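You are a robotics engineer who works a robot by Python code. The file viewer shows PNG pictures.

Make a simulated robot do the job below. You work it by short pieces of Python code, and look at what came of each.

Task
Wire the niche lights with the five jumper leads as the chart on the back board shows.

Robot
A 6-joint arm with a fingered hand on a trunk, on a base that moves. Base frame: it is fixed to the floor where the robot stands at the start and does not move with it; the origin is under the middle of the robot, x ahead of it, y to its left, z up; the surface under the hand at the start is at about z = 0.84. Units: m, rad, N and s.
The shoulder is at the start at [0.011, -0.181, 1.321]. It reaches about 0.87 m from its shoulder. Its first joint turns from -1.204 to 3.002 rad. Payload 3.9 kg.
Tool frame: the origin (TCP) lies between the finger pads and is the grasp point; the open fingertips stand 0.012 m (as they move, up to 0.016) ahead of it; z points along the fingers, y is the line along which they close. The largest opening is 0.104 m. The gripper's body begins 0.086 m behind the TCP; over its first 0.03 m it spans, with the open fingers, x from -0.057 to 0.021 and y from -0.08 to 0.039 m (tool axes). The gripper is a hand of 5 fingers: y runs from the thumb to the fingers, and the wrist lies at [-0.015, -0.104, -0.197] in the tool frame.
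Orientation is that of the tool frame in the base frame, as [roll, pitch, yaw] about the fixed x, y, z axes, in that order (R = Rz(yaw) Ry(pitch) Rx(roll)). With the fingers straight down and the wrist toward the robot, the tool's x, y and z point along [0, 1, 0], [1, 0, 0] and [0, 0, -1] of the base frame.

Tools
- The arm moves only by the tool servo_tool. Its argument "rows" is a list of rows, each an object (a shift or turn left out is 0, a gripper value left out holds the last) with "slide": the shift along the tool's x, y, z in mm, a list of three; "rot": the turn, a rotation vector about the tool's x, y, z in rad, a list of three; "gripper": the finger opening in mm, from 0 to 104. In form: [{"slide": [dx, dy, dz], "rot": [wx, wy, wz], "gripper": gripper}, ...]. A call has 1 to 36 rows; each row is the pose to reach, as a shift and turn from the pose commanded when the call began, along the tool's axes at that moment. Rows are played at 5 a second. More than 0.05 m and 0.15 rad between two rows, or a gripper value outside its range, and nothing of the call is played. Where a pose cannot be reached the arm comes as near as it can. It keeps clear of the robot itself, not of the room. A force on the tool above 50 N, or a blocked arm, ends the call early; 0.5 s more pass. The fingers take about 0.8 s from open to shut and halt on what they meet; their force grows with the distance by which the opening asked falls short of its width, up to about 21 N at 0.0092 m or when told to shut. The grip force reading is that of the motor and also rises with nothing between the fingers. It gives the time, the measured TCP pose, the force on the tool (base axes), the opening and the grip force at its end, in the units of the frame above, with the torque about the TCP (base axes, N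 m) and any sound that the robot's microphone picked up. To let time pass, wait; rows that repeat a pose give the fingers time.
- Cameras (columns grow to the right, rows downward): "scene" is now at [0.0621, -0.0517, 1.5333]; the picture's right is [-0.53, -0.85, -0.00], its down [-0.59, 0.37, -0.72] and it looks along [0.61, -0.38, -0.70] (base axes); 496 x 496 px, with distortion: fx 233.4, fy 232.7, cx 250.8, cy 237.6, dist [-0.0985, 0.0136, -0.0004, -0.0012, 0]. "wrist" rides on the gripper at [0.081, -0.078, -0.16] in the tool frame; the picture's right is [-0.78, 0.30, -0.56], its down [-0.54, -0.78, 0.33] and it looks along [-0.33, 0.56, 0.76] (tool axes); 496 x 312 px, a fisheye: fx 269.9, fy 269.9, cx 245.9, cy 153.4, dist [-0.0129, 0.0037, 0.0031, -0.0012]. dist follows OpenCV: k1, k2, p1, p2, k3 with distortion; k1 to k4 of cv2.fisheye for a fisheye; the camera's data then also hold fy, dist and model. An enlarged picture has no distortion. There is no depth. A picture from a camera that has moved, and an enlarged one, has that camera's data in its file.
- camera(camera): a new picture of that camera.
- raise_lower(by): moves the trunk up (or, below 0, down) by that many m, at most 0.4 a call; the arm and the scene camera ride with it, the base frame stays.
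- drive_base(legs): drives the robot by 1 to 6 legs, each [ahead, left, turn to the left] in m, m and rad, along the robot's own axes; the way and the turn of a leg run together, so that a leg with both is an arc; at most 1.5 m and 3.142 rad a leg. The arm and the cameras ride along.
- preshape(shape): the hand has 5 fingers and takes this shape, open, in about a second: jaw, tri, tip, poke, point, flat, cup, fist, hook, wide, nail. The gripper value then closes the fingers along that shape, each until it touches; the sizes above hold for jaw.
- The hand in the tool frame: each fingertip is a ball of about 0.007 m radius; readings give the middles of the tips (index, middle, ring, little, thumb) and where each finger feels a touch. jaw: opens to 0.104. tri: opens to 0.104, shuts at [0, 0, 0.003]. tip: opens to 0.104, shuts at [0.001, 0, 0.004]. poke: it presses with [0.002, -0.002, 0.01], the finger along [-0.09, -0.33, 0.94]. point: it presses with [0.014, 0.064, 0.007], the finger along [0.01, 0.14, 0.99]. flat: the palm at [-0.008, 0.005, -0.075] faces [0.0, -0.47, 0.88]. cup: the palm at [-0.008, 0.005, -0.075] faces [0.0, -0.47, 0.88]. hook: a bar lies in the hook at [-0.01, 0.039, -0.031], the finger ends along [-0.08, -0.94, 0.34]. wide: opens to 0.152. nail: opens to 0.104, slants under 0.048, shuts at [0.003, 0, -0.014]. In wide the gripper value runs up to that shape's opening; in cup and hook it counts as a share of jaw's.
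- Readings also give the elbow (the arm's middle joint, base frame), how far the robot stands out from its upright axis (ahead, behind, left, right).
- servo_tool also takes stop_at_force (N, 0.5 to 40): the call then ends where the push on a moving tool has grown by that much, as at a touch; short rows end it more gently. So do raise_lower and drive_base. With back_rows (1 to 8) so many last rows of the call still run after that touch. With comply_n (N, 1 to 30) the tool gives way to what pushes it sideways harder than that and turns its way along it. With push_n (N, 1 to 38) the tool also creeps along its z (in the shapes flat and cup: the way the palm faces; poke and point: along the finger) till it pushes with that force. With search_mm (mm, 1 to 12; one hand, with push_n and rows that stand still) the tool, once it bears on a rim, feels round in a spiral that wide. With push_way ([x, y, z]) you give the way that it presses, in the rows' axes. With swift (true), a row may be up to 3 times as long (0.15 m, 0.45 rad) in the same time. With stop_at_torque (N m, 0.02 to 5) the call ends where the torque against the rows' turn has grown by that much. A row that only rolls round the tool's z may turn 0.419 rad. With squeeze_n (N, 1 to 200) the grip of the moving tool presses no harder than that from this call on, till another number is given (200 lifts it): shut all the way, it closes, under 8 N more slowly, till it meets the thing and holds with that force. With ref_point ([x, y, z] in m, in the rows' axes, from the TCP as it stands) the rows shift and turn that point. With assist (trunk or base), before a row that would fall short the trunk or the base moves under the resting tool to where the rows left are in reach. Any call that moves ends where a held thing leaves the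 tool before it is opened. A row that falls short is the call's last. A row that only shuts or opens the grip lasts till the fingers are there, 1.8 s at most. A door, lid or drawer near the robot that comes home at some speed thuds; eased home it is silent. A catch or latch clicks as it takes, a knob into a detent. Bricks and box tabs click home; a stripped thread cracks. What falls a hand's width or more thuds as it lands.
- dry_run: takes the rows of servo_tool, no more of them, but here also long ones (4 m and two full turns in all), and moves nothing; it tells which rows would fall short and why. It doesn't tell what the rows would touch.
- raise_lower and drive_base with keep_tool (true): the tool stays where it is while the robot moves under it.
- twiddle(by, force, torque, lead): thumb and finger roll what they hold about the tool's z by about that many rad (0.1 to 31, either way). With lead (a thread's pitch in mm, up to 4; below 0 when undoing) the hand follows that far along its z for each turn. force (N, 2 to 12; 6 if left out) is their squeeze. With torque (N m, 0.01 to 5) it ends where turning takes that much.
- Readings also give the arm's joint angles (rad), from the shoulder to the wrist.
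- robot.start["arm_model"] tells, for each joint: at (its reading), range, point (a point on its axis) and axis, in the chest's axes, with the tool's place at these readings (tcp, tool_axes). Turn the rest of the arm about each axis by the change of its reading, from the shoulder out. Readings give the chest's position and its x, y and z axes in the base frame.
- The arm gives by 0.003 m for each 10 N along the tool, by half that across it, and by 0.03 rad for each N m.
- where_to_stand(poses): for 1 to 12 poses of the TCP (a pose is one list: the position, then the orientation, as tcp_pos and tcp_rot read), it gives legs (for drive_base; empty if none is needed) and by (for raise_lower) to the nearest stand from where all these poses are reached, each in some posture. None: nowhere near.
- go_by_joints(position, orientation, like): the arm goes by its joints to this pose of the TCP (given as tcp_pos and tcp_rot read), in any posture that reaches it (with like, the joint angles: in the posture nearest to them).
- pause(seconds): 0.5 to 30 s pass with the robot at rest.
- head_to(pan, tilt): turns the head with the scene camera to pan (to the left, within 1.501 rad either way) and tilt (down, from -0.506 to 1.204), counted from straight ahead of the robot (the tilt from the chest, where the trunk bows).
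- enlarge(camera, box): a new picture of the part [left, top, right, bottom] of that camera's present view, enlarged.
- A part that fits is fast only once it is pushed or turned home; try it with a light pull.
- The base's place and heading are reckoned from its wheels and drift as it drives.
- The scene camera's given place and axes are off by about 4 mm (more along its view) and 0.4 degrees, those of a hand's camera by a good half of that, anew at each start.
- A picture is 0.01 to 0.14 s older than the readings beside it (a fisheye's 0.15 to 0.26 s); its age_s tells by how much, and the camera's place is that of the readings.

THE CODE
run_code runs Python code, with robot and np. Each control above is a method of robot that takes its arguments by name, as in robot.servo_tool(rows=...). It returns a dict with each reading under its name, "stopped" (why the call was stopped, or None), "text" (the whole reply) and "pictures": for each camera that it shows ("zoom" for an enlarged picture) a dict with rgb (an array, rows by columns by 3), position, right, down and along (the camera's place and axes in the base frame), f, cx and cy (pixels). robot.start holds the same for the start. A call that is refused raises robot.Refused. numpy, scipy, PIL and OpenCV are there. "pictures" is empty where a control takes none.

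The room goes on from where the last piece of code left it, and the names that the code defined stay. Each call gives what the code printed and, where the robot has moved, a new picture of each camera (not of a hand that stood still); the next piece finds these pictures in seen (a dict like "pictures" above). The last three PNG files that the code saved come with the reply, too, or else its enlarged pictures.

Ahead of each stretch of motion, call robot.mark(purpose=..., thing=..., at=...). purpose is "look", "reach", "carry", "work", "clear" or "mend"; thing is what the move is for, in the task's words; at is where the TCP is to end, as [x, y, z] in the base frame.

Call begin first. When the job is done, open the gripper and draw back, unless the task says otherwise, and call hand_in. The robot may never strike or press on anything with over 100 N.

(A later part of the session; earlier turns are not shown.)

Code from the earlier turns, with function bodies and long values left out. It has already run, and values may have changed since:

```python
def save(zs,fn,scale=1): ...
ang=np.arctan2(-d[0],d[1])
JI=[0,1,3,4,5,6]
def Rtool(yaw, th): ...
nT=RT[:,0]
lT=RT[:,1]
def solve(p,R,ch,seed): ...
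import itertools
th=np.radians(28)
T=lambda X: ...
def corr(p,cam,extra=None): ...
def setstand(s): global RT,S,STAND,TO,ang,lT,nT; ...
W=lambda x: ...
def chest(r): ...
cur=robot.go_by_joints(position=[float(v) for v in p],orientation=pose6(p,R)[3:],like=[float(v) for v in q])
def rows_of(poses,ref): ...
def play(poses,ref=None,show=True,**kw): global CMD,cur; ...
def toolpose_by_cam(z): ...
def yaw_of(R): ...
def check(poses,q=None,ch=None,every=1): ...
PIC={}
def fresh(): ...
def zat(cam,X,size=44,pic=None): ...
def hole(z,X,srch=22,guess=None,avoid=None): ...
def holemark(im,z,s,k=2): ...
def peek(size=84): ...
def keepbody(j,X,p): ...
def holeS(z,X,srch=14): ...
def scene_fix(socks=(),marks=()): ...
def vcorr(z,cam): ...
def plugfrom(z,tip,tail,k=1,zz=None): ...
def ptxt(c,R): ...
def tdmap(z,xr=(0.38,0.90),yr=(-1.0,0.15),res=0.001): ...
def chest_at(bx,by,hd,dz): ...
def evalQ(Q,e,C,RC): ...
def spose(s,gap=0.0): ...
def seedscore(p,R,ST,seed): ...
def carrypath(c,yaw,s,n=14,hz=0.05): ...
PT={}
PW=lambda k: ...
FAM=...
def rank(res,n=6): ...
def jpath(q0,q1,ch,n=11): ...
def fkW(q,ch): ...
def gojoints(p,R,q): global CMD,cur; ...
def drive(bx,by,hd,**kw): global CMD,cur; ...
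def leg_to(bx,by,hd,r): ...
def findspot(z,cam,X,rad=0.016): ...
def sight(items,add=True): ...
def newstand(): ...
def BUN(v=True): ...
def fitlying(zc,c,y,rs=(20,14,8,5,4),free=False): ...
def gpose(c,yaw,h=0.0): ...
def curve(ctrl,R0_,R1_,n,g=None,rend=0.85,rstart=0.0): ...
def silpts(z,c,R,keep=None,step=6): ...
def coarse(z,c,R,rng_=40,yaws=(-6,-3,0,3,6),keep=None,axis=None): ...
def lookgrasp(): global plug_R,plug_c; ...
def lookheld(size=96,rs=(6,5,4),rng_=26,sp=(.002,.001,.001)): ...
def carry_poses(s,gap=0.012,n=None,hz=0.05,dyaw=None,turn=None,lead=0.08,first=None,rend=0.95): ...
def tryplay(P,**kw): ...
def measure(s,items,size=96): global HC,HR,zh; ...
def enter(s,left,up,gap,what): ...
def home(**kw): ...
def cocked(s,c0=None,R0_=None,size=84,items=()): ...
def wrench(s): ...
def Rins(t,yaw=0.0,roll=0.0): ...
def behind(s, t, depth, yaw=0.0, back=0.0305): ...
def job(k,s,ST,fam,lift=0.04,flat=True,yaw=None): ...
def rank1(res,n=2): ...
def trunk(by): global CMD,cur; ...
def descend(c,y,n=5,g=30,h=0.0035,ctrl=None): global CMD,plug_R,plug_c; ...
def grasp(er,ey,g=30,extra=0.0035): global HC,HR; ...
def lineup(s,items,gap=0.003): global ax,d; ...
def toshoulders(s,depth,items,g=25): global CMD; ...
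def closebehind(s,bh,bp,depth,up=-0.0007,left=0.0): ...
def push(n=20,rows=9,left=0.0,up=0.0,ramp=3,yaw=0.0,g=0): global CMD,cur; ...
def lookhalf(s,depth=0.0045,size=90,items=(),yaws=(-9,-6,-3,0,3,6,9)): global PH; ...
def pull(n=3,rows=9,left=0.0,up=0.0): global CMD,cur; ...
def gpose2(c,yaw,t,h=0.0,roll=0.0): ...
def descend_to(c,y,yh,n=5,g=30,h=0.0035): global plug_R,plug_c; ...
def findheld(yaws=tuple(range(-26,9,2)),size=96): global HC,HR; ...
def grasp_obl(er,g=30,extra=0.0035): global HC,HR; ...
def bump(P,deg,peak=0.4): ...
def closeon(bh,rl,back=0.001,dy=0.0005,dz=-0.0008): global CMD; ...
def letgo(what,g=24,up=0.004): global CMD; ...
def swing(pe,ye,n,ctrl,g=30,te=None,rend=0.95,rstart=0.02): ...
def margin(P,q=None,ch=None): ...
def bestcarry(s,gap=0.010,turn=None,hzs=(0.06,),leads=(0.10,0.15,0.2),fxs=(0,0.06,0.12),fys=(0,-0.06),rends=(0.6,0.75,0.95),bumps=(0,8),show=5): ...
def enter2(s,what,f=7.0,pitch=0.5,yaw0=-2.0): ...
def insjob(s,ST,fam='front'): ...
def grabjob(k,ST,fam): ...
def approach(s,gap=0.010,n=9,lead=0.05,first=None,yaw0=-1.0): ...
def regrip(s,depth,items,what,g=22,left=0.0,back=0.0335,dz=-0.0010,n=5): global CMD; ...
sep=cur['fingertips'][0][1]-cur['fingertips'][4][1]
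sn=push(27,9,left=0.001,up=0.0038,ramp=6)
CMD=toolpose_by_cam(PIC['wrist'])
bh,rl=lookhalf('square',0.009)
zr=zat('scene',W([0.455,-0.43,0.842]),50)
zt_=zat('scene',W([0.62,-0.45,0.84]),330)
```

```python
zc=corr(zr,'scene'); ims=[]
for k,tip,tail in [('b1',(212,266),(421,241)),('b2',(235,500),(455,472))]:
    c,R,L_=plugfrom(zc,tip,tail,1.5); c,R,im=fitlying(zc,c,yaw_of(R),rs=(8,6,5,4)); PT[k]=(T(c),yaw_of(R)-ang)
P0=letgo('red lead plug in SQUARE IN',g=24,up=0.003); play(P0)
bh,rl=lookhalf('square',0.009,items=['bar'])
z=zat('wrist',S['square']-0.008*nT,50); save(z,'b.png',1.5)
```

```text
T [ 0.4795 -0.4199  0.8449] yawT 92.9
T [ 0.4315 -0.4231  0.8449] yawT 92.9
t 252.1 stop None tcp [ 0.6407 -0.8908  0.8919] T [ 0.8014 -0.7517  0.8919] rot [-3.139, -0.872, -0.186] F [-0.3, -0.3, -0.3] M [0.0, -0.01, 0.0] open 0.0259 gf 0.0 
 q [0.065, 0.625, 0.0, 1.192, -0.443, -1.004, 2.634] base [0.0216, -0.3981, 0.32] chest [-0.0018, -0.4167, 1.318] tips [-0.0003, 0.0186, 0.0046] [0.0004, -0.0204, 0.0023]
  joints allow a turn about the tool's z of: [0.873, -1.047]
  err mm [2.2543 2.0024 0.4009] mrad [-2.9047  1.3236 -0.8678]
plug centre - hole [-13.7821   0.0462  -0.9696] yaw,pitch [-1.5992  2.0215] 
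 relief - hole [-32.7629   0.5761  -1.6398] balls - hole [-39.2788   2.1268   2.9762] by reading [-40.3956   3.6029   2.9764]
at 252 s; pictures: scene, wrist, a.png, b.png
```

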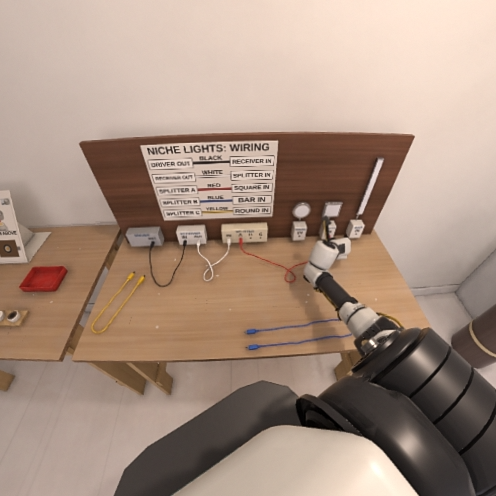

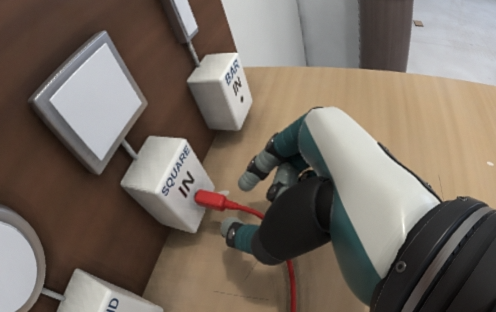

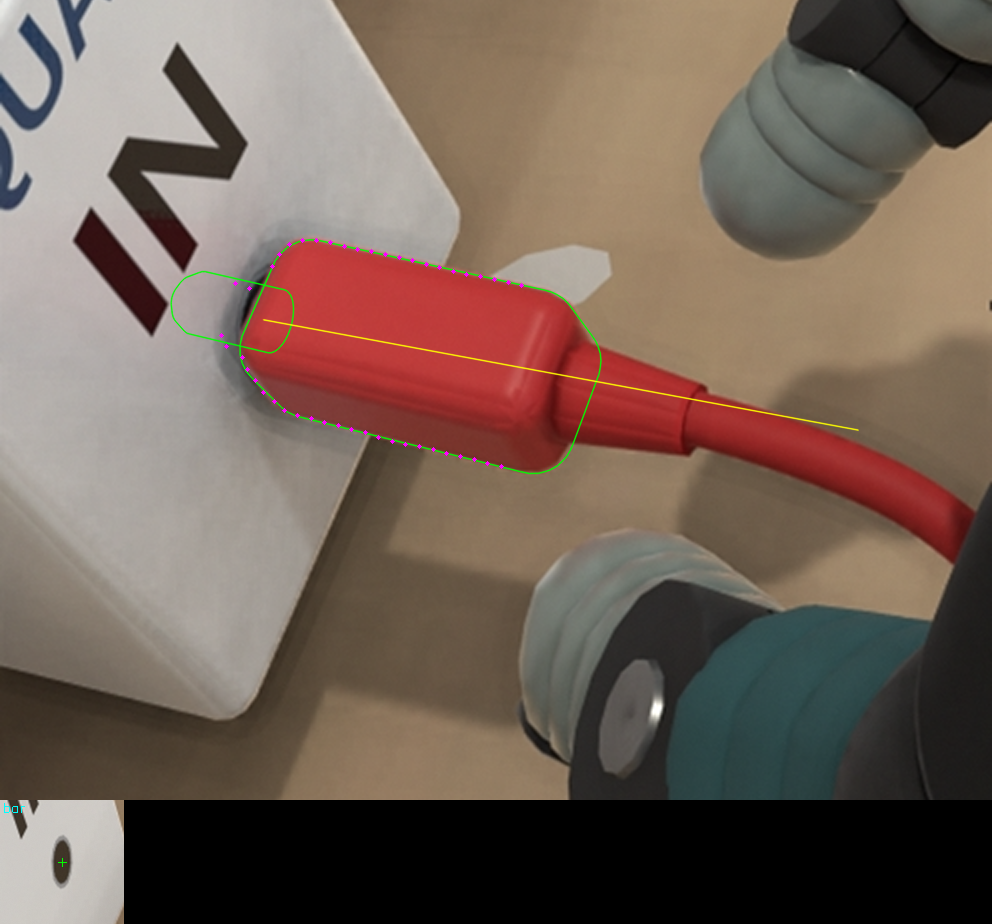

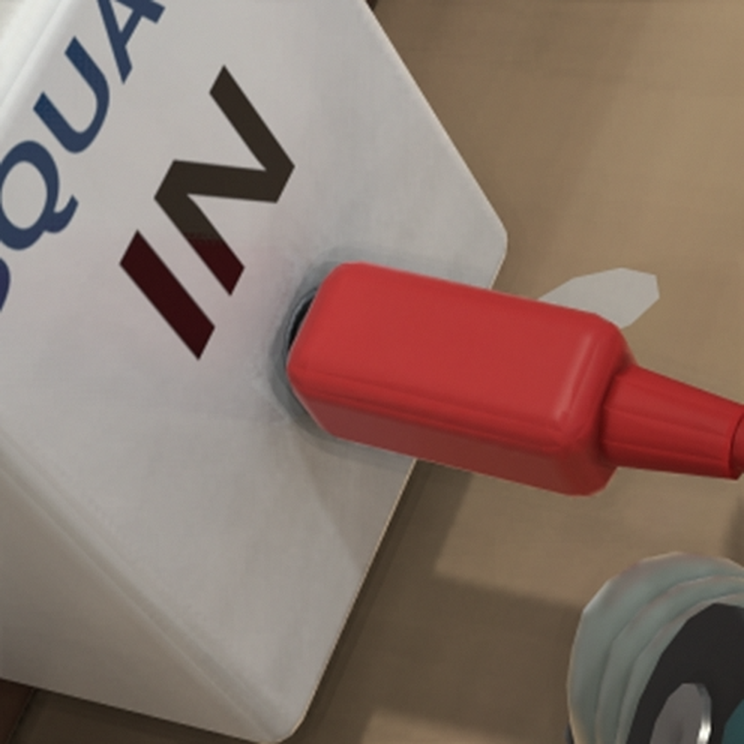

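```python
c,y=PW('b2')
robot.mark(purpose='reach',thing='near plug of the blue lead',at=[float(v) for v in gpose(c,y)[0]])
trunk(0.03)
fresh(); CMD=toolpose_by_cam(PIC['wrist']); p0=CMD[0]; pe,Re=gpose(c,y,0.035); res=[]
for cx,cy,ex,ey_,rs,re in itertools.product([-0.04,-0.1],[0.05,0.15],[0.05,0.12,0.2],[0.0,0.06],[0.03,0.2],[0.97]):
    P=swing(pe,y,int(np.ceil(18/(re-rs))),[p0+cx*nT+cy*lT+[0,0,0.05],pe+[0,0,0.02]+ex*nT+ey_*lT],rend=re,rstart=rs)
    w,dq=margin(P); res.append((w,dq,(cx,cy,ex,ey_,rs),P))
res.sort(key=lambda r:-(r[0]-0.3*r[1]-0.003*len(r[3])))
for r in res[:6]: print(round(r[0],2),round(r[1],2),r[2],len(r[3]))
P=res[0][3]; check(P); print(robot.dry_run(rows=rows_of(P,CMD))['text'])
for p,R,g in P[::2]: print(T(p).round(3),np.degrees(yaw_of(R)-ang).round(0))
```

```text
t 253.2 stop None tcp [ 0.6405 -0.8912  0.9207] T [ 0.8013 -0.7521  0.9207] rot [-3.136, -0.872, -0.188] F [0.1, 0.3, -0.6] M [0.01, 0.01, -0.02] open 0.0259 gf 0.0 
 q [0.066, 0.621, 0.0, 1.19, -0.445, -1.005, 2.63] base [0.0216, -0.398, 0.32] chest [-0.0023, -0.4152, 1.3493] tips [-0.0003, 0.0186, 0.0046] [0.0004, -0.0204, 0.0023]
[[0.9497, 0.3131, -0.0005], [-0.3131, 0.9497, 0.0039], [0.0017, -0.0036, 1.0]] [-0.452, 0.005]
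0.21 0.16 (-0.04, 0.15, 0.2, 0.0, 0.03) 20
0.21 0.17 (-0.04, 0.15, 0.2, 0.06, 0.03) 20
0.21 0.17 (-0.1, 0.15, 0.2, 0.0, 0.03) 20
0.21 0.18 (-0.1, 0.15, 0.2, 0.06, 0.03) 20
0.21 0.18 (-0.04, 0.15, 0.12, 0.0, 0.03) 20
0.21 0.18 (-0.04, 0.05, 0.2, 0.0, 0.03) 20
margins [0.37, 0.41, 0.47, 0.55, 0.63, 0.73, 0.84, 0.76, 0.69, 0.62, 0.56, 0.5, 0.45, 0.4, 0.35, 0.31, 0.28, 0.25, 0.23, 0.21] end q [-0.68  0.02  0.    2.3   0.1  -0.83  0.61] step 0.036 0.125
every row is in reach
fingertips at the last pose, as now bent (base frame): [[0.362, -0.503, 0.884], [0.336, -0.532, 0.925], [0.329, -0.549, 0.924], [0.327, -0.561, 0.925], [0.323, -0.499, 0.886]]
[ 0.798 -0.743  0.924] 0.0
[ 0.788 -0.713  0.931] 6.0
[ 0.77  -0.67   0.938] 15.0
[ 0.742 -0.617  0.939] 27.0
[ 0.701 -0.561  0.935] 40.0
[ 0.651 -0.51   0.925] 53.0
[ 0.594 -0.47   0.912] 66.0
[ 0.536 -0.445  0.901] 78.0
[ 0.485 -0.432  0.893] 87.0
[ 0.447 -0.429  0.888] 93.0
at 253 s; pictures: scene, wrist
```

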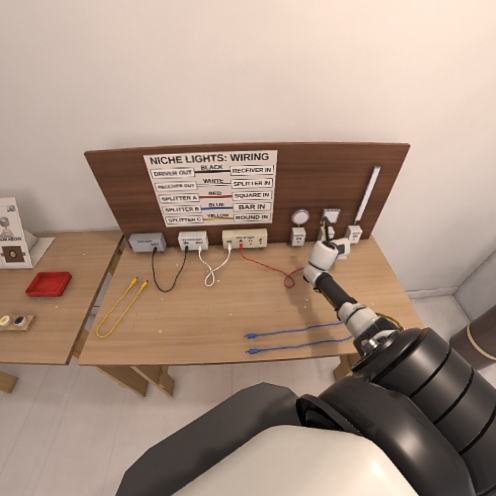

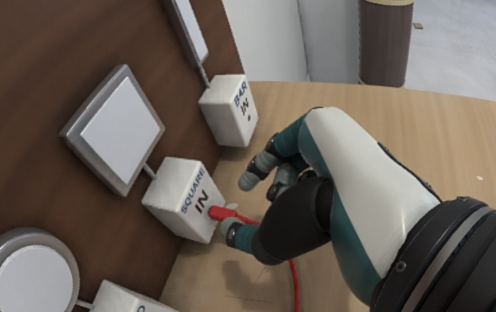

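```python
play(P)
r=descend(c,y)
if r: er,ey=r
```

```text
t 258.2 stop None tcp [ 0.3426 -0.5029  0.8876] T [ 0.4343 -0.4283  0.8876] rot [3.138, -0.487, 1.429] F [0.1, -0.1, -0.2] M [0.01, 0.03, 0.01] open 0.0313 gf 0.1 
 q [-0.675, -0.005, 0.0, 2.309, 0.084, -0.85, 0.593] base [0.0216, -0.3981, 0.32] chest [-0.006, -0.4133, 1.3481] tips [0.0006, 0.0201, 0.0038] [-0.0001, -0.0228, 0.0019]
  joints allow a turn about the tool's z of: [0.0, -2.967]
  err mm [0.5519 0.202  0.8   ] mrad [-1.5269 -3.2563 -1.0644]
T [ 0.4315 -0.422   0.8448] yawT 94.6
margins [0.22, 0.24, 0.26, 0.3, 0.32] end q [-0.66  0.05  0.    2.19  0.14 -0.75  0.58] step 0.01 0.011
t 259.6 stop None tcp [ 0.3424 -0.5006  0.8547] T [ 0.4337 -0.4261  0.8547] rot [-3.139, -0.493, 1.457] F [-0.1, 0.9, -0.1] M [0.0, 0.04, 0.03] open 0.0313 gf 0.0 
 q [-0.656, 0.021, 0.0, 2.199, 0.138, -0.763, 0.555] base [0.0216, -0.3981, 0.32] chest [-0.0057, -0.4133, 1.3481] tips [0.0006, 0.0201, 0.0038] [-0.0001, -0.0228, 0.0019]
  joints allow a turn about the tool's z of: [0.0, -2.967]
  err mm [-0.2567  1.2364 -0.6   ] mrad [ 4.1104  2.6249 -0.0126]
plug T [ 0.4307 -0.4237  0.845 ] yawT 94.5 in tool [-1.1988 -2.8578  9.9001] to go fwd,left,up [-1.9526  0.8578 -0.5853] yaw err -0.11088649860170072 roll,pitch [-0.561  -0.0159]
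at 260 s; pictures: scene, wrist, b.png, a.png
```

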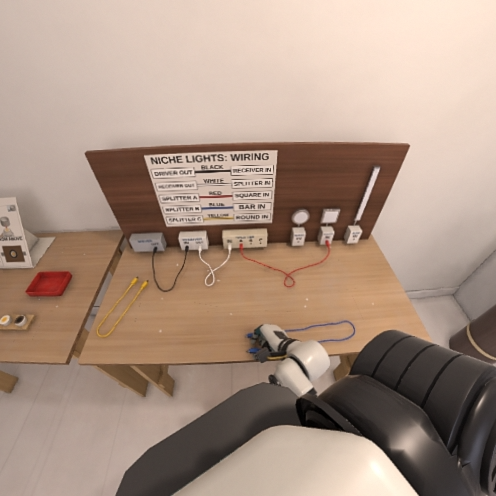

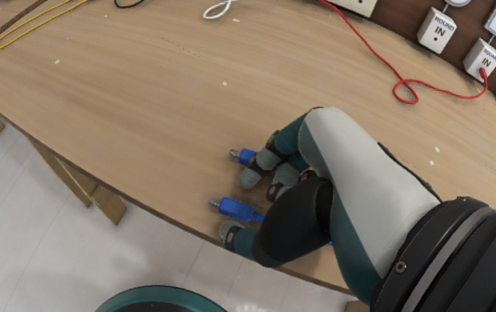

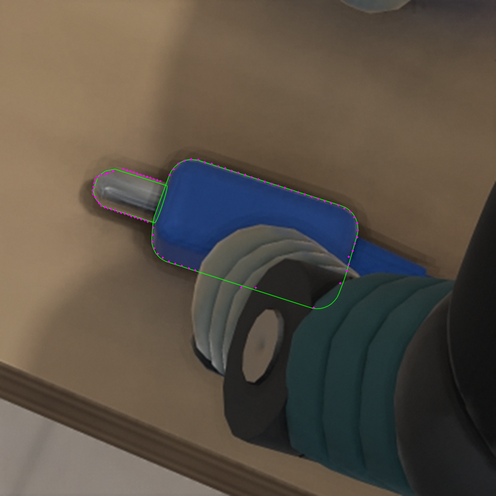

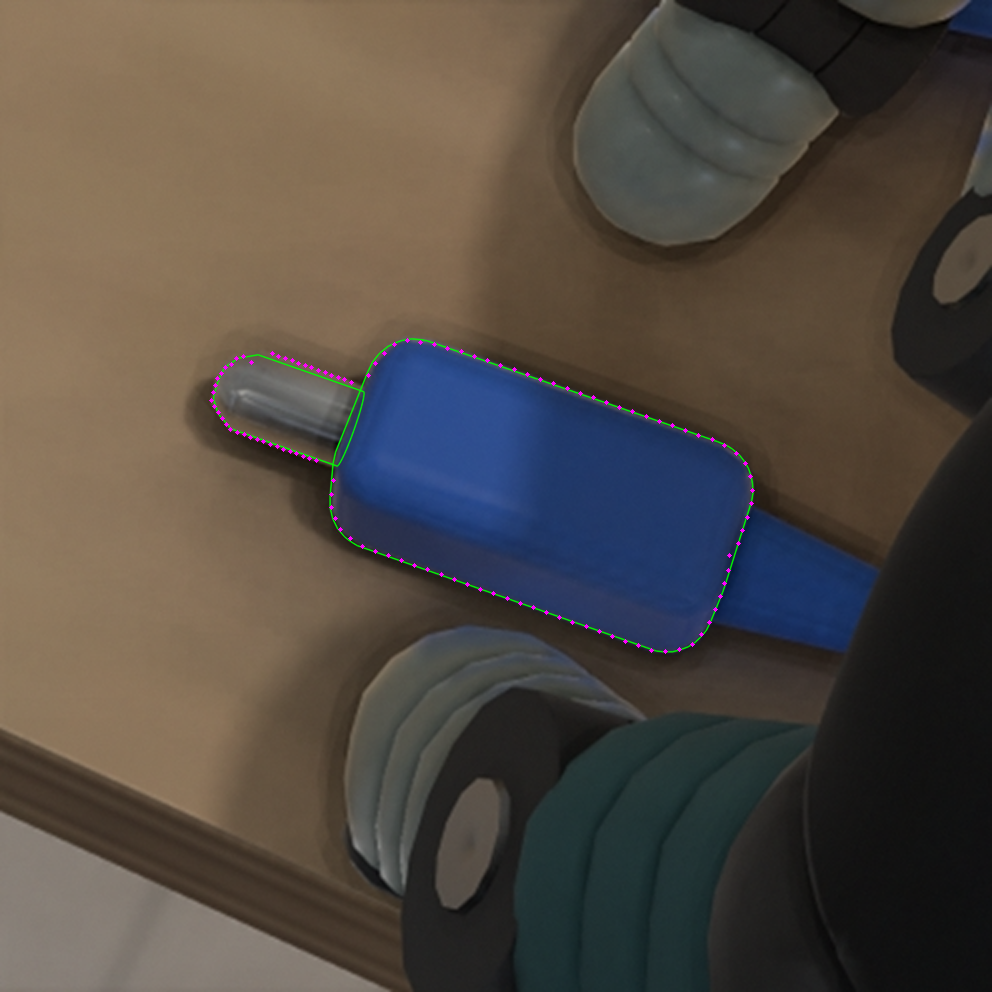

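```python
ok=grasp(er,ey,extra=0.004); print(ok)
bT=T(cur['robot x, y, heading'][:2]+[0]); hdT=np.degrees(cur['robot x, y, heading'][2]-ang); print(bT,hdT)
for dz in [-0.01,-0.03,-0.05,-0.07,-0.09]:
    ch=chest_at(bT[0],bT[1],np.radians(hdT),dz); o=[]
    for s in ['B','bar']:
        q=solve(*spose(s,0.06),ch,np.array(FAM['front'],float))[0]
        o.append(round(margin([spose(s,0.06),spose(s,0.012),spose(s,-0.012),(spose(s,-0.012)[0],Rins(np.radians(23))),behind(s,np.radians(50),0.003),behind(s,np.radians(50),0.02)],q,ch)[0],2))
    print(dz,o)
p0=CMD[0]; pe=W([0.70,-0.445,0.975]); res=[]
for fx,fy,ex in itertools.product([0.05,0.1],[0,0.03],[0.06,0.1]):
    P=swing(pe,ang+np.radians(8),16,[p0+fx*nT+fy*lT+[0,0,0.08],pe-ex*nT],g=0,rend=0.98,rstart=0.03)
    w,dq=margin(P); res.append((w-0.3*dq,P)); print(fx,fy,ex,round(w,2),round(dq,2))
P=max(res,key=lambda r:r[0])[1]; check(P); print(robot.dry_run(rows=rows_of(P,CMD))['text'])
for p,R,g in P[::3]: print(T(p).round(3),np.degrees(yaw_of(R)-ang).round(0))
```

```text
t 261.0 stop stopped in row 4: the force on the tool changed by as much as was asked; the commanded pose now lies on the row's line, as far along as the tool got tcp [ 0.343  -0.5022  0.8539] T [ 0.4346 -0.4276  0.8539] rot [-3.139, -0.492, 1.458] F [-0.4, -0.2, 1.4] M [0.02, 0.02, 0.01] open 0.0289 gf 0.1 
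 q [-0.66, 0.03, 0.0, 2.194, 0.14, -0.752, 0.564] base [0.0216, -0.3981, 0.32] chest [-0.0059, -0.4135, 1.3481] tips [0.0006, 0.0201, 0.0038] [-0.0002, -0.0221, 0.0039]
  touch: [-, -, -, -, [-0.0053, -0.024, 0.0113]] | joints allow a turn about the tool's z of: [0.0, -2.967] | stopped in row 4: the force on the tool changed by as much as was asked; the commanded pose now lies on the row's line, as far along as the tool got
  err mm [1.337  1.7973 3.1   ] mrad [3.1123 2.5468 0.9863]
t 263.0 stop None tcp [ 0.3431 -0.502   0.8535] T [ 0.4346 -0.4274  0.8535] rot [-3.141, -0.492, 1.459] F [-0.5, -0.5, -0.4] M [-0.02, 0.01, 0.03] open 0.0087 gf 9.1 
 q [-0.66, 0.03, 0.0, 2.192, 0.14, -0.75, 0.562] base [0.0216, -0.3981, 0.32] chest [-0.0058, -0.4134, 1.3481] tips [0.001, 0.0113, 0.004] [-0.0002, -0.0103, 0.0032]
  touch: [[0.0018, 0.0065, 0.0046], -, -, -, [-0.0011, -0.0049, 0.0034]] | joints allow a turn about the tool's z of: [0.0, -2.967]
  err mm [ 0.0597  0.2155 -0.7   ] mrad [ 0.143  -1.757   0.0552]
held c [2.3897 1.1346 8.4741] tip [21.9145 -1.8023 18.1776] roll,pitch,yaw deg [-1.5305 -1.5593  7.6746]
True
[ 0.0991 -0.3872  0.    ] 29.422324318677266
-0.01 [np.float64(0.17), np.float64(-0.1)]
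-0.03 [np.float64(0.31), np.float64(0.24)]
-0.05 [np.float64(0.37), np.float64(0.32)]
-0.07 [np.float64(0.32), np.float64(0.26)]
-0.09 [np.float64(0.28), np.float64(-1.0)]
0.05 0 0.06 0.27 0.12
0.05 0 0.1 0.23 0.12
0.05 0.03 0.06 0.22 0.13
0.05 0.03 0.1 0.18 0.13
0.1 0 0.06 0.3 0.11
0.1 0 0.1 0.28 0.11
0.1 0.03 0.06 0.29 0.12
0.1 0.03 0.1 0.24 0.12
margins [0.32, 0.31, 0.3, 0.3, 0.31, 0.33, 0.35, 0.33, 0.33, 0.33, 0.33, 0.34, 0.34, 0.35, 0.35, 0.36] end q [ 0.34 -0.04  0.    1.51 -0.81 -1.64  1.97] step 0.027 0.136
would fall short: row 5, 6, 7, 8, 9, 10, 11, 12, 13, 14, 15, 16 (row 5: the arm would meet the robot's body; short by 0.028 m and 0.122 rad; another posture of the arm reaches the last pose; with assist the robot looks for a place from which the rows are in reach)
fingertips at the last pose, as now bent (base frame): [[0.602, -0.582, 0.97], [0.566, -0.566, 1.017], [0.549, -0.561, 1.017], [0.536, -0.56, 1.016], [0.601, -0.561, 0.97]]
[ 0.443 -0.428  0.861] 95.0
[ 0.49  -0.429  0.894] 81.0
[ 0.558 -0.434  0.933] 60.0
[ 0.627 -0.441  0.962] 36.0
[ 0.676 -0.444  0.973] 17.0
[ 0.7   -0.445  0.975] 8.0
at 263 s; pictures: scene, wrist, b.png
```

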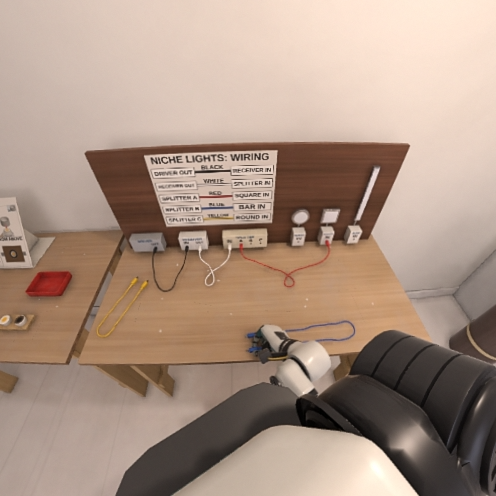

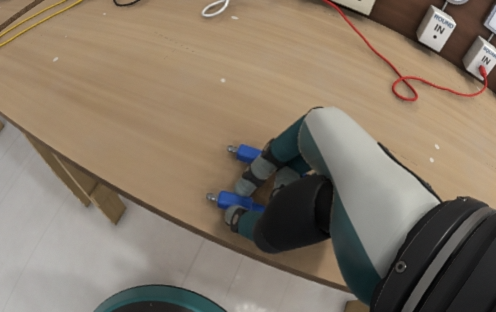

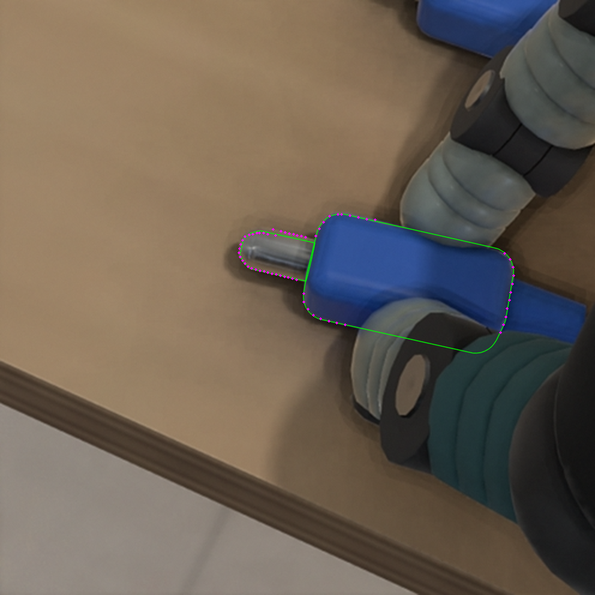

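```python
def asnow(P,ch):
    c0,R0_=chest(cur); A=R0_@ch[1].T
    return [(c0+A@(p[0]-ch[0]),A@p[1],0) for p in P]
def dry(P):
    t=robot.dry_run(rows=rows_of(P,CMD))['text'].split('\n')[0]; return t[:150]
def qs(P,ch=None,q=None):
    q=np.array(q if q is not None else cur['joint angles']); ch=ch or chest(cur); o=[]
    for p in P: q=solve(p[0],p[1],ch,q)[0]; o.append(q[JI].round(2))
    return np.array(o)
print(qs(P)[:8])
via=[(W([0.50,-0.46,0.89]),Rtool(ang+np.radians(85),th),0),(W([0.60,-0.52,0.93]),Rtool(ang+np.radians(60),th),0),(W([0.68,-0.55,0.96]),Rtool(ang+np.radians(25),th),0)]
print(dry(via)); print(qs(via))
for dz in [-0.03,-0.05,-0.08]:
    ch=chest_at(bT[0],bT[1],np.radians(hdT),dz)
    Q=asnow([spose('B',0.06),spose('B',0.012),spose('B',-0.006),behind('B',np.radians(50),0.003),behind('B',np.radians(50),0.015)],ch)
    print(dz,dry(via+Q)); print(qs(via+Q)[3:])
```

```text
[[-0.64  0.08  2.2   0.15 -0.77  0.61]
 [-0.62  0.06  2.21  0.08 -0.8   0.68]
 [-0.58  0.04  2.21 -0.   -0.84  0.78]
 [-0.53  0.01  2.22 -0.1  -0.9   0.88]
 [-0.47 -0.01  2.21 -0.2  -0.97  0.99]
 [-0.39 -0.04  2.19 -0.3  -1.05  1.1 ]
 [-0.3  -0.06  2.15 -0.4  -1.14  1.21]
 [-0.2  -0.07  2.09 -0.5  -1.22  1.32]]
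every row is in reach
[[-0.59  0.27  2.2   0.03 -0.83  0.99]
 [-0.41  0.48  2.11 -0.12 -1.07  1.57]
 [-0.01  0.32  1.86 -0.38 -1.5   1.83]]
-0.03 every row is in reach
[[ 0.55  0.01  1.13 -0.78 -1.6   2.2 ]
 [ 0.71  0.05  0.85 -0.75 -1.49  2.26]
 [ 0.78  0.06  0.71 -0.75 -1.44  2.29]
 [ 0.51  0.02  0.97 -1.02 -1.27  2.62]
 [ 0.55  0.03  0.91 -1.02 -1.25  2.64]]
-0.05 every row is in reach
[[ 0.56  0.01  1.19 -0.78 -1.64  2.16]
 [ 0.71  0.05  0.92 -0.75 -1.55  2.21]
 [ 0.78  0.07  0.8  -0.74 -1.5   2.24]
 [ 0.51  0.02  1.05 -1.   -1.3   2.55]
 [ 0.55  0.03  0.99 -1.   -1.29  2.57]]
-0.08 every row is in reach
[[ 0.59  0.01  1.26 -0.79 -1.71  2.09]
 [ 0.73  0.05  1.01 -0.74 -1.62  2.15]
 [ 0.8   0.07  0.9  -0.73 -1.57  2.17]
 [ 0.53  0.02  1.15 -0.98 -1.36  2.47]
 [ 0.56  0.03  1.09 -0.98 -1.34  2.48]]
at 263 s; pictures: scene, wrist
```

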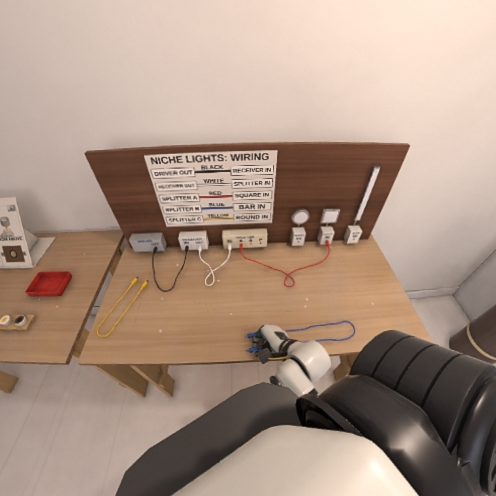

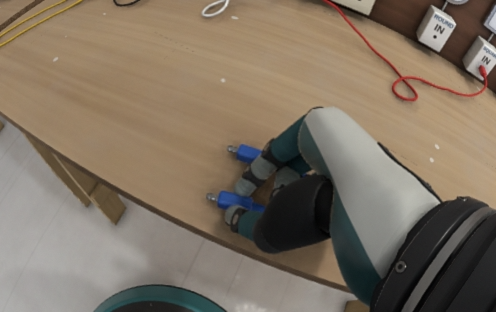

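```python
ch=chest_at(bT[0],bT[1],np.radians(hdT),-0.04)
Q=asnow([(p+0.02*lT,R) for p,R in [spose('B',0.06),spose('B',0.012),behind('B',np.radians(50),0.003)]],ch); print(dry(via+Q)); print(qs(via+Q)[3:])
p0=CMD[0]; pe=W([0.71,-0.465,0.968])
P=swing(pe,ang+np.radians(10),16,[p0+0.09*nT-0.025*lT+[0,0,0.08],pe-0.07*nT-0.03*lT],g=0,rend=0.99,rstart=0.04)
print(qs(P)[:,1]); print(dry(P))
for p,R,g in P[::3]: print(T(p).round(3),np.degrees(yaw_of(R)-ang).round(0))
```

```text
every row is in reach
[[ 0.58 -0.03  1.11 -0.81 -1.62  2.2 ]
 [ 0.75  0.02  0.83 -0.77 -1.52  2.27]
 [ 0.54 -0.01  0.96 -1.05 -1.29  2.61]]
[0.08 0.1  0.09 0.09 0.09 0.09 0.09 0.08 0.08 0.07 0.06 0.05 0.04 0.03 0.02 0.02]
every row is in reach
[ 0.442 -0.43   0.861] 95.0
[ 0.486 -0.442  0.893] 82.0
[ 0.555 -0.461  0.931] 61.0
[ 0.628 -0.474  0.956] 39.0
[ 0.683 -0.473  0.967] 20.0
[ 0.71  -0.465  0.968] 10.0
at 263 s; pictures: scene, wrist
```

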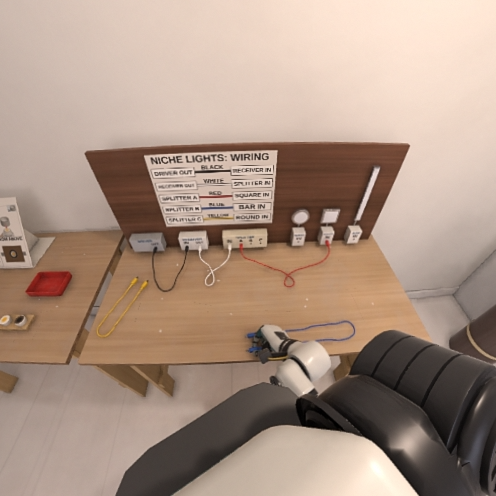

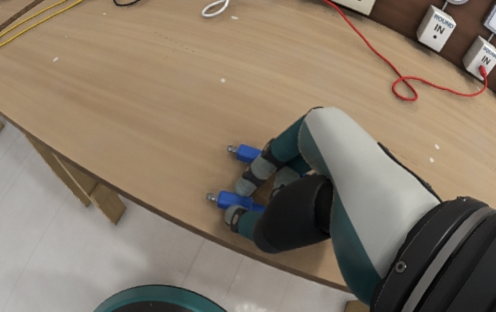

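```python
robot.mark(purpose='carry',thing='blue lead plug to SPLITTER B',at=[float(v) for v in spose('B',0.01)[0]])
play(P)
trunk(-0.07)
findheld(tuple(range(-10,15,2)))
fresh(); CMD=toolpose_by_cam(PIC['wrist']); print(T(CMD[0]))
P=approach('B',n=7,lead=0.04)
for p,R,g in P: print(T(p).round(3),np.degrees(yaw_of(R)-ang).round(0))
print(dry(P)); print(qs(P)[:,1])
z=zat('wrist',S['B']-0.06*nT,200); save(z,'b.png',1.6)
```

```text
t 267.5 stop None tcp [ 0.6062 -0.5925  0.9651] T [ 0.7102 -0.4656  0.9651] rot [3.141, -0.487, -0.016] F [0.2, -0.1, -0.2] M [0.02, -0.05, 0.03] open 0.0076 gf 8.9 
 q [0.304, 0.007, 0.0, 1.534, -0.759, -1.606, 1.95] base [0.0216, -0.3981, 0.32] chest [-0.0033, -0.4124, 1.348] tips [0.001, 0.0113, 0.004] [0.0011, -0.0107, 0.0035]
  touch: [[0.0007, 0.007, 0.0032], -, -, -, [0.0011, -0.0053, 0.0027]] | joints allow a turn about the tool's z of: [0.698, -4.189]
  err mm [ 0.2172 -0.5791 -2.9   ] mrad [-0.8118  1.5744  2.7057]
t 269.1 stop None tcp [ 0.6052 -0.5933  0.8955] T [ 0.7094 -0.4666  0.8955] rot [3.141, -0.489, -0.017] F [0.2, 0.0, 0.0] M [-0.01, -0.02, 0.0] open 0.0076 gf 9.5 
 q [0.309, 0.007, 0.0, 1.553, -0.759, -1.611, 1.946] base [0.0216, -0.3981, 0.32] chest [0.0015, -0.4113, 1.2787] tips [0.001, 0.0113, 0.004] [0.0011, -0.0107, 0.0035]
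  touch: [[0.0011, 0.0071, 0.0038], -, -, -, [0.0009, -0.0047, 0.0022]]
[[0.9496, 0.3131, -0.017], [-0.3131, 0.9497, 0.0021], [0.0168, 0.0033, 0.9999]] [-0.382, 0.075]
held c [2.585  0.8534 8.6253] roll,pitch,yaw deg [-2.065  -1.5795 -0.7834]
[ 0.71   -0.4659  0.8959]
[ 0.716 -0.463  0.897] 9.0
[ 0.727 -0.457  0.899] 7.0
[ 0.742 -0.45   0.898] 5.0
[ 0.761 -0.443  0.896] 3.0
[ 0.78  -0.439  0.893] 1.0
[ 0.796 -0.437  0.891] -0.0
[ 0.806 -0.436  0.89 ] -0.0
every row is in reach
[0.02 0.02 0.01 0.02 0.02 0.03 0.04]
at 269 s; pictures: scene, wrist, a.png, b.png
```

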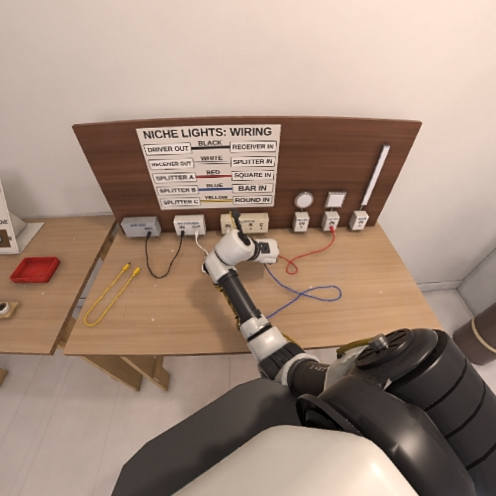

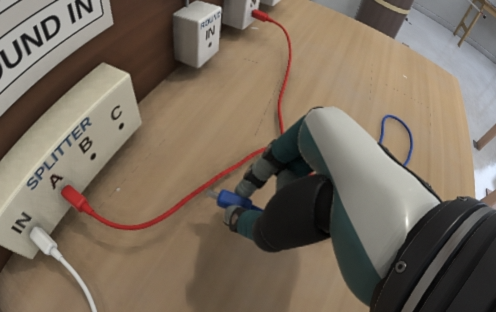

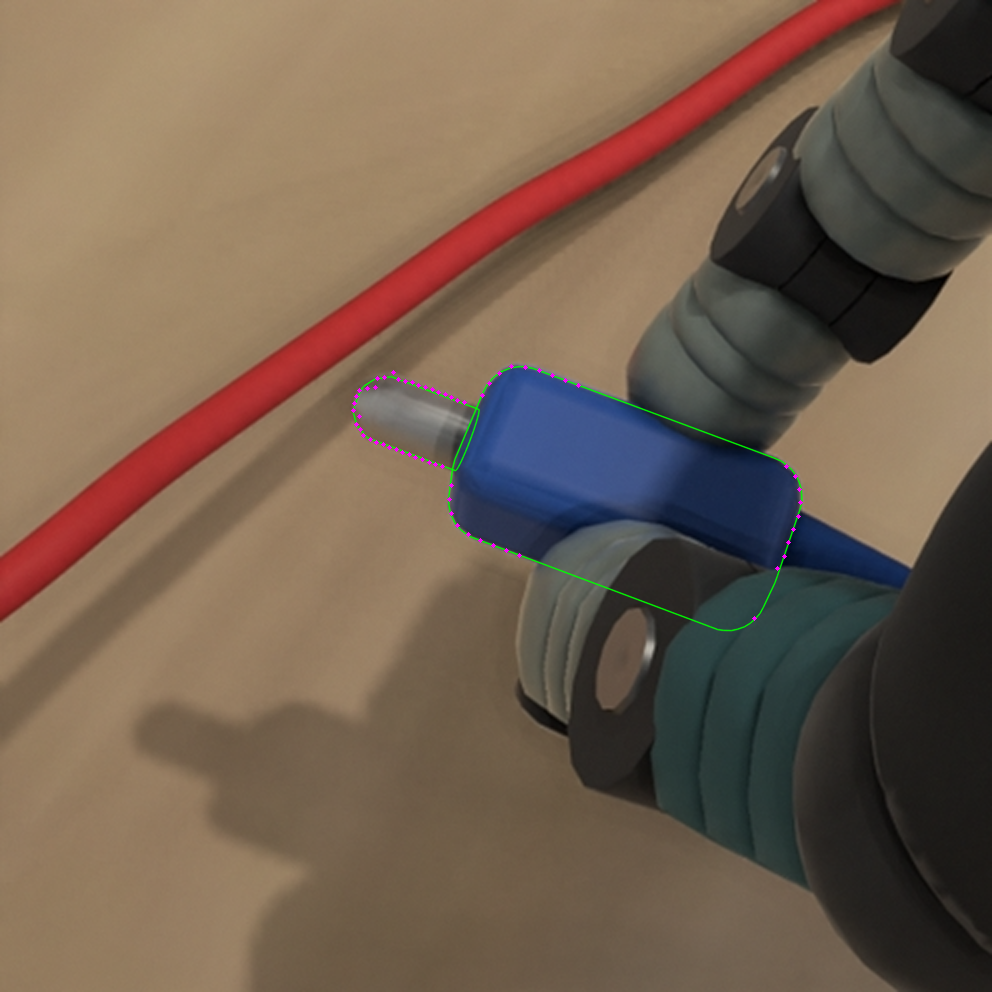

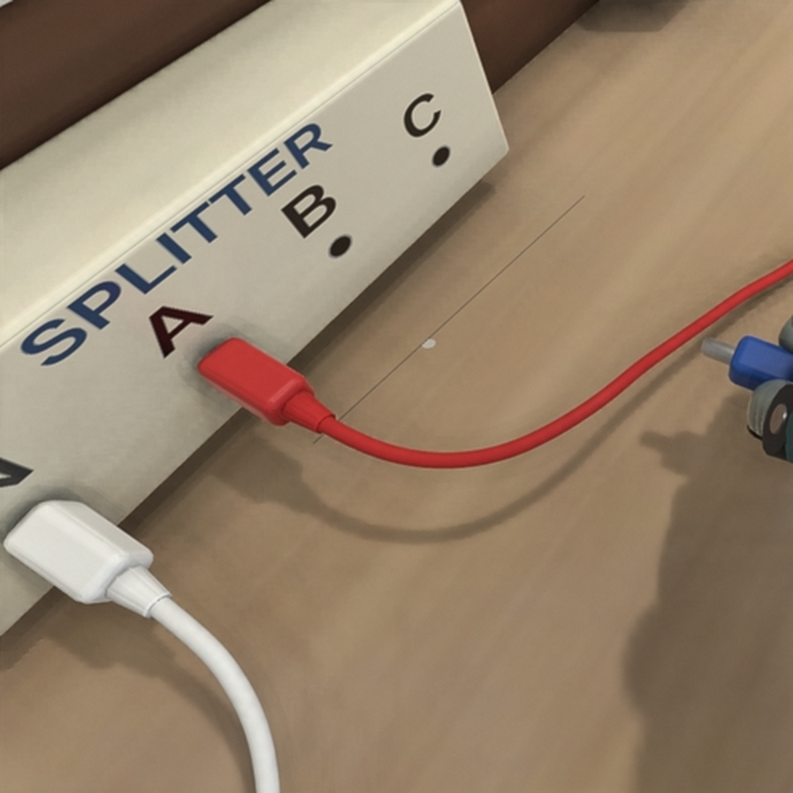

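```python
P=[(p+[0,0,0.006*np.sin(np.pi*((i+1)/len(P))**1.3)],R,g) for i,(p,R,g) in enumerate(P)]
if tryplay(P):
    findheld(tuple(range(-10,15,2)))
    d,ax=measure('B',['C','round'])
```

```text
margins [0.39, 0.38, 0.38, 0.39, 0.41, 0.43, 0.44] end q [ 0.7   0.04  0.    0.88 -0.76 -1.52  2.25] step 0.02 0.041
t 270.9 stop None tcp [ 0.7067 -0.5824  0.889 ] T [ 0.8069 -0.4363  0.889 ] rot [3.139, -0.485, -0.195] F [-0.8, 0.8, -0.3] M [-0.03, 0.0, 0.0] open 0.0087 gf 9.4 
 q [0.702, 0.03, 0.0, 0.895, -0.766, -1.536, 2.243] base [0.0216, -0.3981, 0.32] chest [0.0026, -0.4108, 1.2783] tips [0.001, 0.0113, 0.004] [0.0011, -0.0107, 0.0035]
  touch: [[0.001, 0.0062, 0.004], -, -, -, [0.0011, -0.0064, 0.0028]] | joints allow a turn about the tool's z of: [0.873, -4.887]
  err mm [ 0.7157 -0.0878 -0.8397] mrad [-2.2817  3.6982  1.0842]
held c [2.4854 0.6005 8.7176] roll,pitch,yaw deg [-1.9115 -1.5802 -1.2284]
cost 112.8 n 159 maxres mm 0.38 sz 0.8836+-0.0010 zt 0.8387 sy [-0.0498 -0.1777 -0.2316 -0.3515 -0.3975 -0.4375 -0.4775 -0.6344 -0.7543 -0.8744]
 stand [ 0.0002  0.0014 -0.1948] cams [[ 0.7477 -5.5811 -0.082  -3.3218  1.0726  2.1969]
 [-0.8612 -0.1509 -2.882   2.1375  0.231   1.0058]] max view [1.2662 1.3978 1.0747 1.8919 4.1719 7.0617]
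held c [2.5481 0.6334 8.5131] tip [22.4486  0.7811 17.8912] roll,pitch,yaw deg [-2.9331 -2.7679 -0.3851]
hole - tip (ahead,left,up) mm [12.3577  0.0628  0.4141] plug axis yaw,pitch-up deg [-0.4796  2.4302]
at 271 s; pictures: scene, wrist, a.png
```

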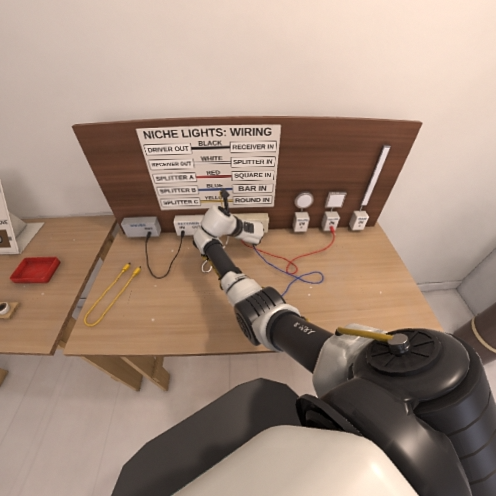

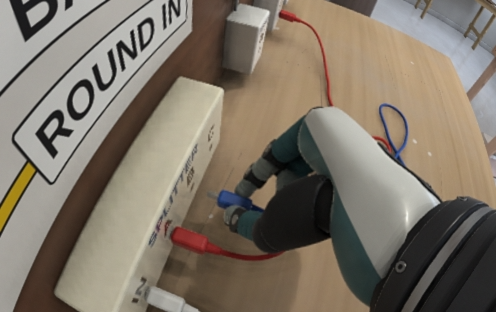

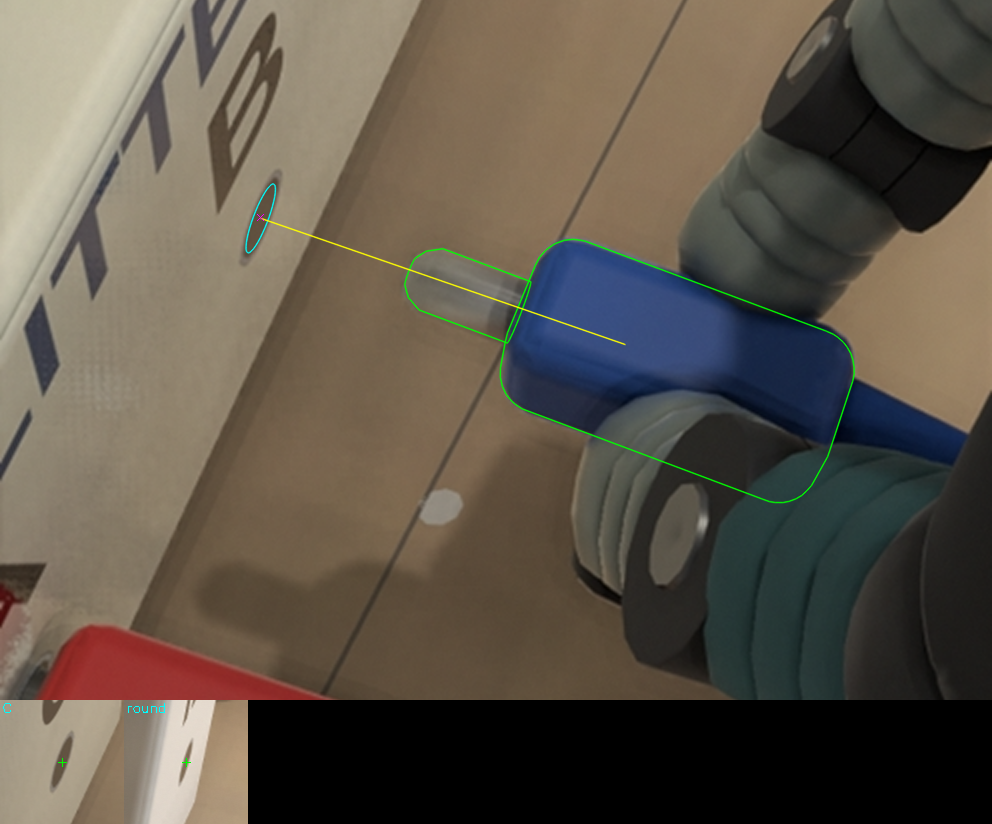

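```python
r=enter2('B','blue lead plug into SPLITTER B',f=6.5,pitch=0.5)
save([zat('wrist',S[s]-0.012*nT,70) for s in ['A','sin']],'b.png')
save([zat('wrist',S['square']-0.012*nT,50)],'c.png')
```

```text
t 273.4 stop stopped in row 10: the force on the tool changed by as much as was asked; the commanded pose now lies on the row's line, as far along as the tool got tcp [ 0.7223 -0.584   0.8909] T [ 0.8218 -0.4346  0.8909] rot [3.14, -0.463, -0.223] F [-2.0, -1.1, 0.8] M [-0.02, -0.03, -0.04] open 0.0083 gf 21.1 
 q [0.799, 0.04, 0.0, 0.73, -0.752, -1.515, 2.288] base [0.0217, -0.3981, 0.32] chest [0.0023, -0.4108, 1.2783] tips [0.001, 0.0113, 0.004] [0.0003, -0.0103, 0.0024]
  touch: [[0.001, 0.0066, 0.0038], -, -, -, [0.0015, -0.0054, 0.0024]] | joints allow a turn about the tool's z of: [0.524, -4.189] | stopped in row 10: the force on the tool changed by as much as was asked; the commanded pose now lies on the row's line, as far along as the tool got
  err mm [-5.6776  0.5515  0.0496] mrad [-0.6783  4.5146  0.1107]
moved [15.6147  1.4496  1.9   ] F [-1.7493 -1.4663  0.8   ]
in tool [2.0907 1.3633 8.0662] [-2.8938 -2.2113 -0.3608] axis yaw,pitch [-2.0873  0.6723] centre - hole (T) mm [-19.0609   1.1011   0.1526]
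at 273 s; pictures: scene, wrist, a.png, b.png, c.png
```

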